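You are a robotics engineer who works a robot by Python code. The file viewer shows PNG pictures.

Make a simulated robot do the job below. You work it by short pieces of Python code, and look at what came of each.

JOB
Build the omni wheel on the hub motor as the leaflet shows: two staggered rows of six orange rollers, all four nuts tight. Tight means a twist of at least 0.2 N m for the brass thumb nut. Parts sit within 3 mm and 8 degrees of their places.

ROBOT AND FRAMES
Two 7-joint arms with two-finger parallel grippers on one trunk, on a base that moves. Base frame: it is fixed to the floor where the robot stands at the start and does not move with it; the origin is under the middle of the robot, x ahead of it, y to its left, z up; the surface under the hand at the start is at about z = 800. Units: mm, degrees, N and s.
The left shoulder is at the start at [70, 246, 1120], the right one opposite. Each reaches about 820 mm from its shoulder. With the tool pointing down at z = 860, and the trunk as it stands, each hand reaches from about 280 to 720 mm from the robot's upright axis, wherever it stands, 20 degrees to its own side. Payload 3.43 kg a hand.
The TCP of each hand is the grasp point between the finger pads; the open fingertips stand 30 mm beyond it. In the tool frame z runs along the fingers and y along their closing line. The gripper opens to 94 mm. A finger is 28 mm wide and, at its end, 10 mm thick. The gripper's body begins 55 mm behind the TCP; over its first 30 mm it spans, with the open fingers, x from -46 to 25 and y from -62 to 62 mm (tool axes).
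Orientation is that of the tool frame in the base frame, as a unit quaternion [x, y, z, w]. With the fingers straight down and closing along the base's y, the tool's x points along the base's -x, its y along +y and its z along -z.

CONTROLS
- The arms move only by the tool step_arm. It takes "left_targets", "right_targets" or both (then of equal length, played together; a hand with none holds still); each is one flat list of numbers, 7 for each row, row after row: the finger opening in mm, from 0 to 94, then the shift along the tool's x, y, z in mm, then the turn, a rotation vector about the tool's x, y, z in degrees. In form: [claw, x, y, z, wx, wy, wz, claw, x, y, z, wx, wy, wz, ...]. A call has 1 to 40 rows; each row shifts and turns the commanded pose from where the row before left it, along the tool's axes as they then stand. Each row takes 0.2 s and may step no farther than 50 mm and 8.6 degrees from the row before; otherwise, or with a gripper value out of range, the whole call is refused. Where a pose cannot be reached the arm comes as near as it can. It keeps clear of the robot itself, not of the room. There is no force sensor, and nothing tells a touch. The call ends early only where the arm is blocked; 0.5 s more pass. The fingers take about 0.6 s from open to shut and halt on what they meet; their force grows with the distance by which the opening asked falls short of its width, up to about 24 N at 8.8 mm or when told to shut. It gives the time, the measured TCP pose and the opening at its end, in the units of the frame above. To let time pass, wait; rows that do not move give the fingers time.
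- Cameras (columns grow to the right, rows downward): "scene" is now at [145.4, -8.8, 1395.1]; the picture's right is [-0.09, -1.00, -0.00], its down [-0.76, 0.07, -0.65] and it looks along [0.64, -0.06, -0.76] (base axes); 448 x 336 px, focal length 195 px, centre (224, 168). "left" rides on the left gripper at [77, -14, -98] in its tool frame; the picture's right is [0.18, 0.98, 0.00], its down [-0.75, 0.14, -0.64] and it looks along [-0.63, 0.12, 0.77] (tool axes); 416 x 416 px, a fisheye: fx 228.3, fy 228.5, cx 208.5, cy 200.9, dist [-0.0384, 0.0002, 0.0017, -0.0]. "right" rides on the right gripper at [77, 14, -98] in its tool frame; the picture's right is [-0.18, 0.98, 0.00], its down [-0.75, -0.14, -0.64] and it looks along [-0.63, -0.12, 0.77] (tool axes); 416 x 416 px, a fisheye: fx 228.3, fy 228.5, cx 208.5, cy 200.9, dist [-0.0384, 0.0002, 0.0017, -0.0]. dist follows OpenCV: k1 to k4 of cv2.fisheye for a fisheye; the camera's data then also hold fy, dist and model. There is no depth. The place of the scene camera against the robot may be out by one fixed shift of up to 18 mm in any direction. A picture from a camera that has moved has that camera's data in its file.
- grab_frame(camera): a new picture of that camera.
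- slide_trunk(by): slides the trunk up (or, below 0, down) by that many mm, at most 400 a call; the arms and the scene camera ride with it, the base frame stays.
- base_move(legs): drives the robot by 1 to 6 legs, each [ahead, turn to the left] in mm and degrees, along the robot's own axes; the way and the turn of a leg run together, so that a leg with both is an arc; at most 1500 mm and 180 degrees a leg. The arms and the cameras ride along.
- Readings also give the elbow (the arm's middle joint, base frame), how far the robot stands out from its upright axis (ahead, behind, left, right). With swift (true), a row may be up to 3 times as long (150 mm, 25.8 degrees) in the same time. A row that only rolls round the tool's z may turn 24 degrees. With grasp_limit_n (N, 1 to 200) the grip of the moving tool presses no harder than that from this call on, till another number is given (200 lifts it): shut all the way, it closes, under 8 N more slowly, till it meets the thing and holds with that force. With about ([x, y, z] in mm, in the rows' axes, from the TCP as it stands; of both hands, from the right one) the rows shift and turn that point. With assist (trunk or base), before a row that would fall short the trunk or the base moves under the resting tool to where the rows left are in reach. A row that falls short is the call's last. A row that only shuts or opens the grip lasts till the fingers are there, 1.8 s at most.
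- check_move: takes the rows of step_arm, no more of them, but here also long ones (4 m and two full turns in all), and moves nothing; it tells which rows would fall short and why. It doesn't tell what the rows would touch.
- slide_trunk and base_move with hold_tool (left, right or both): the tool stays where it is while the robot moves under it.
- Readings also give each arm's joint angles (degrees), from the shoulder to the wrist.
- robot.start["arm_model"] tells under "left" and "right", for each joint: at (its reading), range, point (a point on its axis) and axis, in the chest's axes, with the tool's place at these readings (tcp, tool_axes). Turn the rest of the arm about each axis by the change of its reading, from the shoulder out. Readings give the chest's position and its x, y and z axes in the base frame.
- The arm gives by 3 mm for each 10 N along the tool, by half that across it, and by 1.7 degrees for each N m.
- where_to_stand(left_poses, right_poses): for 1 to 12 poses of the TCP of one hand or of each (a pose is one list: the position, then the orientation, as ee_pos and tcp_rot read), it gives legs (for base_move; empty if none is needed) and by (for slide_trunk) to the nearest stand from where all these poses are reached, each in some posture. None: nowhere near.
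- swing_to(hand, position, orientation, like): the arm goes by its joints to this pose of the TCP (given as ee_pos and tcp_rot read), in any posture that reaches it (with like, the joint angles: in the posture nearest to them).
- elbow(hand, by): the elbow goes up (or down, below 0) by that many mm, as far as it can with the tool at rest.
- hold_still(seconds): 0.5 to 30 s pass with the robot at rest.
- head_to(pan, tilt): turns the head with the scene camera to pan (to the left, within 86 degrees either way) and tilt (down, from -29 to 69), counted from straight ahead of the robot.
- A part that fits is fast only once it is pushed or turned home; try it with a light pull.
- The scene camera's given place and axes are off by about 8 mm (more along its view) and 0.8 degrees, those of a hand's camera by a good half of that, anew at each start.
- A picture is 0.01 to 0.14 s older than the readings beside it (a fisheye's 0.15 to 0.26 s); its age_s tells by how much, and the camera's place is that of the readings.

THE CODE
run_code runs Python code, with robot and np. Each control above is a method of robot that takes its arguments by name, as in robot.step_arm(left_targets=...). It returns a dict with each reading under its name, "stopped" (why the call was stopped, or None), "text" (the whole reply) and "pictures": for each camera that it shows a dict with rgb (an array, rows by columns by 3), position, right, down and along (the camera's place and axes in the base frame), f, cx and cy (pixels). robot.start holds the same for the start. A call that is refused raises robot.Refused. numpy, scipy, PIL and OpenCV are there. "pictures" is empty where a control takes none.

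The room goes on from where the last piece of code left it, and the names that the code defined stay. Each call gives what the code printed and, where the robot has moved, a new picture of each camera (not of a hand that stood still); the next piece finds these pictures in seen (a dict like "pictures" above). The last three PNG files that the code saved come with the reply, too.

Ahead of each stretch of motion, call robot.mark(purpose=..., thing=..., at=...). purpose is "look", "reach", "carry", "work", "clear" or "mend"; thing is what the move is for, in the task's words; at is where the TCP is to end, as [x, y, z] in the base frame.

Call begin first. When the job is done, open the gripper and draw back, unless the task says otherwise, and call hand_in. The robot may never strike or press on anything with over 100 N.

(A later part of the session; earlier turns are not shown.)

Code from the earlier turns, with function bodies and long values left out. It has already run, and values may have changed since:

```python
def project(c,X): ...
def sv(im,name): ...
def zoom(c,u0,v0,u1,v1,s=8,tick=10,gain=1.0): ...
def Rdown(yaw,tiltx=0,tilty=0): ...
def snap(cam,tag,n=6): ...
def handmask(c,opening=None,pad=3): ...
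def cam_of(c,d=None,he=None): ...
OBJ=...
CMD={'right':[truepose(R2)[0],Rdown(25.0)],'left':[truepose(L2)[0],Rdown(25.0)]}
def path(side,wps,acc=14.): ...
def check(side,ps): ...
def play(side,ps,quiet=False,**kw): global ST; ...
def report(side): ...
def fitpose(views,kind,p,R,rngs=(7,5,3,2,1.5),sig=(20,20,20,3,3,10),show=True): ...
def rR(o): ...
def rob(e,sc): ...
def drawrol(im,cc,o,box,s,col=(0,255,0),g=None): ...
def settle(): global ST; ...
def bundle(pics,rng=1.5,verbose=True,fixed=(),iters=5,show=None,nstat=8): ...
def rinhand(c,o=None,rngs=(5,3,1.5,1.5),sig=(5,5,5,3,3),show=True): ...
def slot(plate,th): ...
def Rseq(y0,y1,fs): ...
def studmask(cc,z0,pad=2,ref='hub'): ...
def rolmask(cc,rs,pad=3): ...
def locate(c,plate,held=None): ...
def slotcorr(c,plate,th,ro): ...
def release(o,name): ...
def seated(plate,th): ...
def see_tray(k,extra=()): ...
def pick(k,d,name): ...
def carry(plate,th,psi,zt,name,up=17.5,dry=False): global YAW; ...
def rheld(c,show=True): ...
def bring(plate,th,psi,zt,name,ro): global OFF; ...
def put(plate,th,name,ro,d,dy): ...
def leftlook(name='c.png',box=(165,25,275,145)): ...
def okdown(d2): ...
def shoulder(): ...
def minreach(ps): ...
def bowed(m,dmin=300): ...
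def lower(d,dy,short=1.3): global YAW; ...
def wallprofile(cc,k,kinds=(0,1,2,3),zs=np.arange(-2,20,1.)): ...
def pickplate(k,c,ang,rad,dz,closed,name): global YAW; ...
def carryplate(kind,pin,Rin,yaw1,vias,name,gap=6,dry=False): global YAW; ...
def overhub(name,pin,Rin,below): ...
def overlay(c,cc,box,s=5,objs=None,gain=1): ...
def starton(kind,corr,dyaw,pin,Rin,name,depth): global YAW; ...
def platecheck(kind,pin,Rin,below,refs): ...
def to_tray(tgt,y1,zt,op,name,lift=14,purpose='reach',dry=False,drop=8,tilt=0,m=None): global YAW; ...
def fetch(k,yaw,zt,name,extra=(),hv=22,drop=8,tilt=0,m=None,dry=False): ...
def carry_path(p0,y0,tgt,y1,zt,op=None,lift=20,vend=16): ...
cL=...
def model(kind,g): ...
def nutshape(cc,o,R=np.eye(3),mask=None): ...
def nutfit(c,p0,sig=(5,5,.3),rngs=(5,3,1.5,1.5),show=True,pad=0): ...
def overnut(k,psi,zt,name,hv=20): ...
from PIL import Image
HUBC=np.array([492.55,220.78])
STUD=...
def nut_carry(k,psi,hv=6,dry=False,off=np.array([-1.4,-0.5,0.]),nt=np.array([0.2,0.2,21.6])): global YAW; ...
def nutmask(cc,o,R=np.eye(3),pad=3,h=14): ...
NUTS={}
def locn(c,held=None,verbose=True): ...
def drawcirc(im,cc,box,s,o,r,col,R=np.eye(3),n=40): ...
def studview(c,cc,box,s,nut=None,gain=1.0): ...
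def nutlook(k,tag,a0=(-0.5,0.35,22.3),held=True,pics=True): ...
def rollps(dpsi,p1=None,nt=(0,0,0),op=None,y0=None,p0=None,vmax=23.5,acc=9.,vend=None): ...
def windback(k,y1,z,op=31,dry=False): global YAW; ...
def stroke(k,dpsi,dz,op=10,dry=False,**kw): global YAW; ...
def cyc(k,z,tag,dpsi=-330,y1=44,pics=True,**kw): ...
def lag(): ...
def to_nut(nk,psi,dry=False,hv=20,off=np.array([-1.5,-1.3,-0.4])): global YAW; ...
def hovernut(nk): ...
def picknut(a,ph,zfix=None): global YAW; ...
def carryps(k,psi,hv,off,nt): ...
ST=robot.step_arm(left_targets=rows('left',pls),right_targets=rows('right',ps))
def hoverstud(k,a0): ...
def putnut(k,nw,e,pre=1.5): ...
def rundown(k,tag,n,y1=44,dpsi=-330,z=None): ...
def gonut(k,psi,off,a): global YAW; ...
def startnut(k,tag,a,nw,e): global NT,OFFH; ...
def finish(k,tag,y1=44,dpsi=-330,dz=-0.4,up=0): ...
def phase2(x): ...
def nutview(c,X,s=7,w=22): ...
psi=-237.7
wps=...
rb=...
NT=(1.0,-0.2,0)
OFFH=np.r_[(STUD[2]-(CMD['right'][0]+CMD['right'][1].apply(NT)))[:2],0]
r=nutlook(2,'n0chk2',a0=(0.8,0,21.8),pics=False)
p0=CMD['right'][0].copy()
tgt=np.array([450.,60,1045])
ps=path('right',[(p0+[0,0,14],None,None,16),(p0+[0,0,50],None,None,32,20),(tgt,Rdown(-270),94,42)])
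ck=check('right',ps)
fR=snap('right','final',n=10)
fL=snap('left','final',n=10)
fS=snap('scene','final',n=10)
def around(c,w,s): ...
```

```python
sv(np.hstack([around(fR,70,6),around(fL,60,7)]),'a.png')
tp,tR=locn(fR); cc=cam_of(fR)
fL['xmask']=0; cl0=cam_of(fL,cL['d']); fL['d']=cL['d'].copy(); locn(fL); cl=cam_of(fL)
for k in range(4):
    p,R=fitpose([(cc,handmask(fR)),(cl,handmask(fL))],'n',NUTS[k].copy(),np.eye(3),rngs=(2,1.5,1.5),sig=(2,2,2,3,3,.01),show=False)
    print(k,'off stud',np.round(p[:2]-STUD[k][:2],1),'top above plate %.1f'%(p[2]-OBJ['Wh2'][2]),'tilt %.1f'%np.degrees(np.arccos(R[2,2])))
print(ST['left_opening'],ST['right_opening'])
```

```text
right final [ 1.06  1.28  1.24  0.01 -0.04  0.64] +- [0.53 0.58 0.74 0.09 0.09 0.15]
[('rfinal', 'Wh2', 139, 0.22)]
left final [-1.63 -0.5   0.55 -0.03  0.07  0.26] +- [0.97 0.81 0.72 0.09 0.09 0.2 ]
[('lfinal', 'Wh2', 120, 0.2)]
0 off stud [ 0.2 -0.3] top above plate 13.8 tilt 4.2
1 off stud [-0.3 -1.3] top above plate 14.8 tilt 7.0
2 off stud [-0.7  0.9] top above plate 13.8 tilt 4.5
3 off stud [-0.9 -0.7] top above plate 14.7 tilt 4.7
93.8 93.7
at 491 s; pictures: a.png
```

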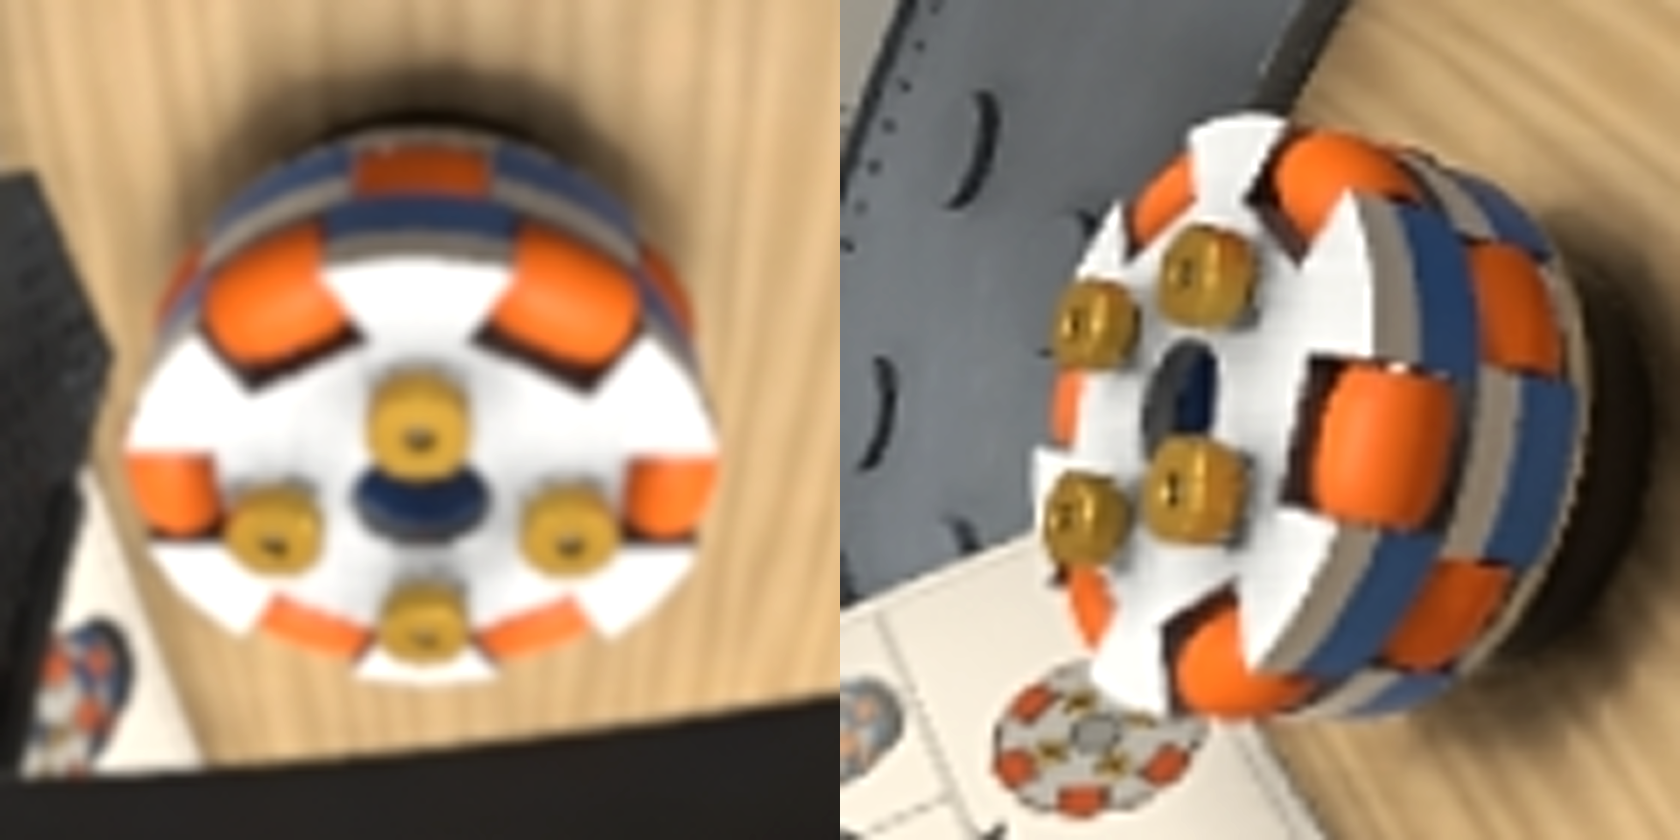

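Request:
hand_in()

```text
Handed in.
```

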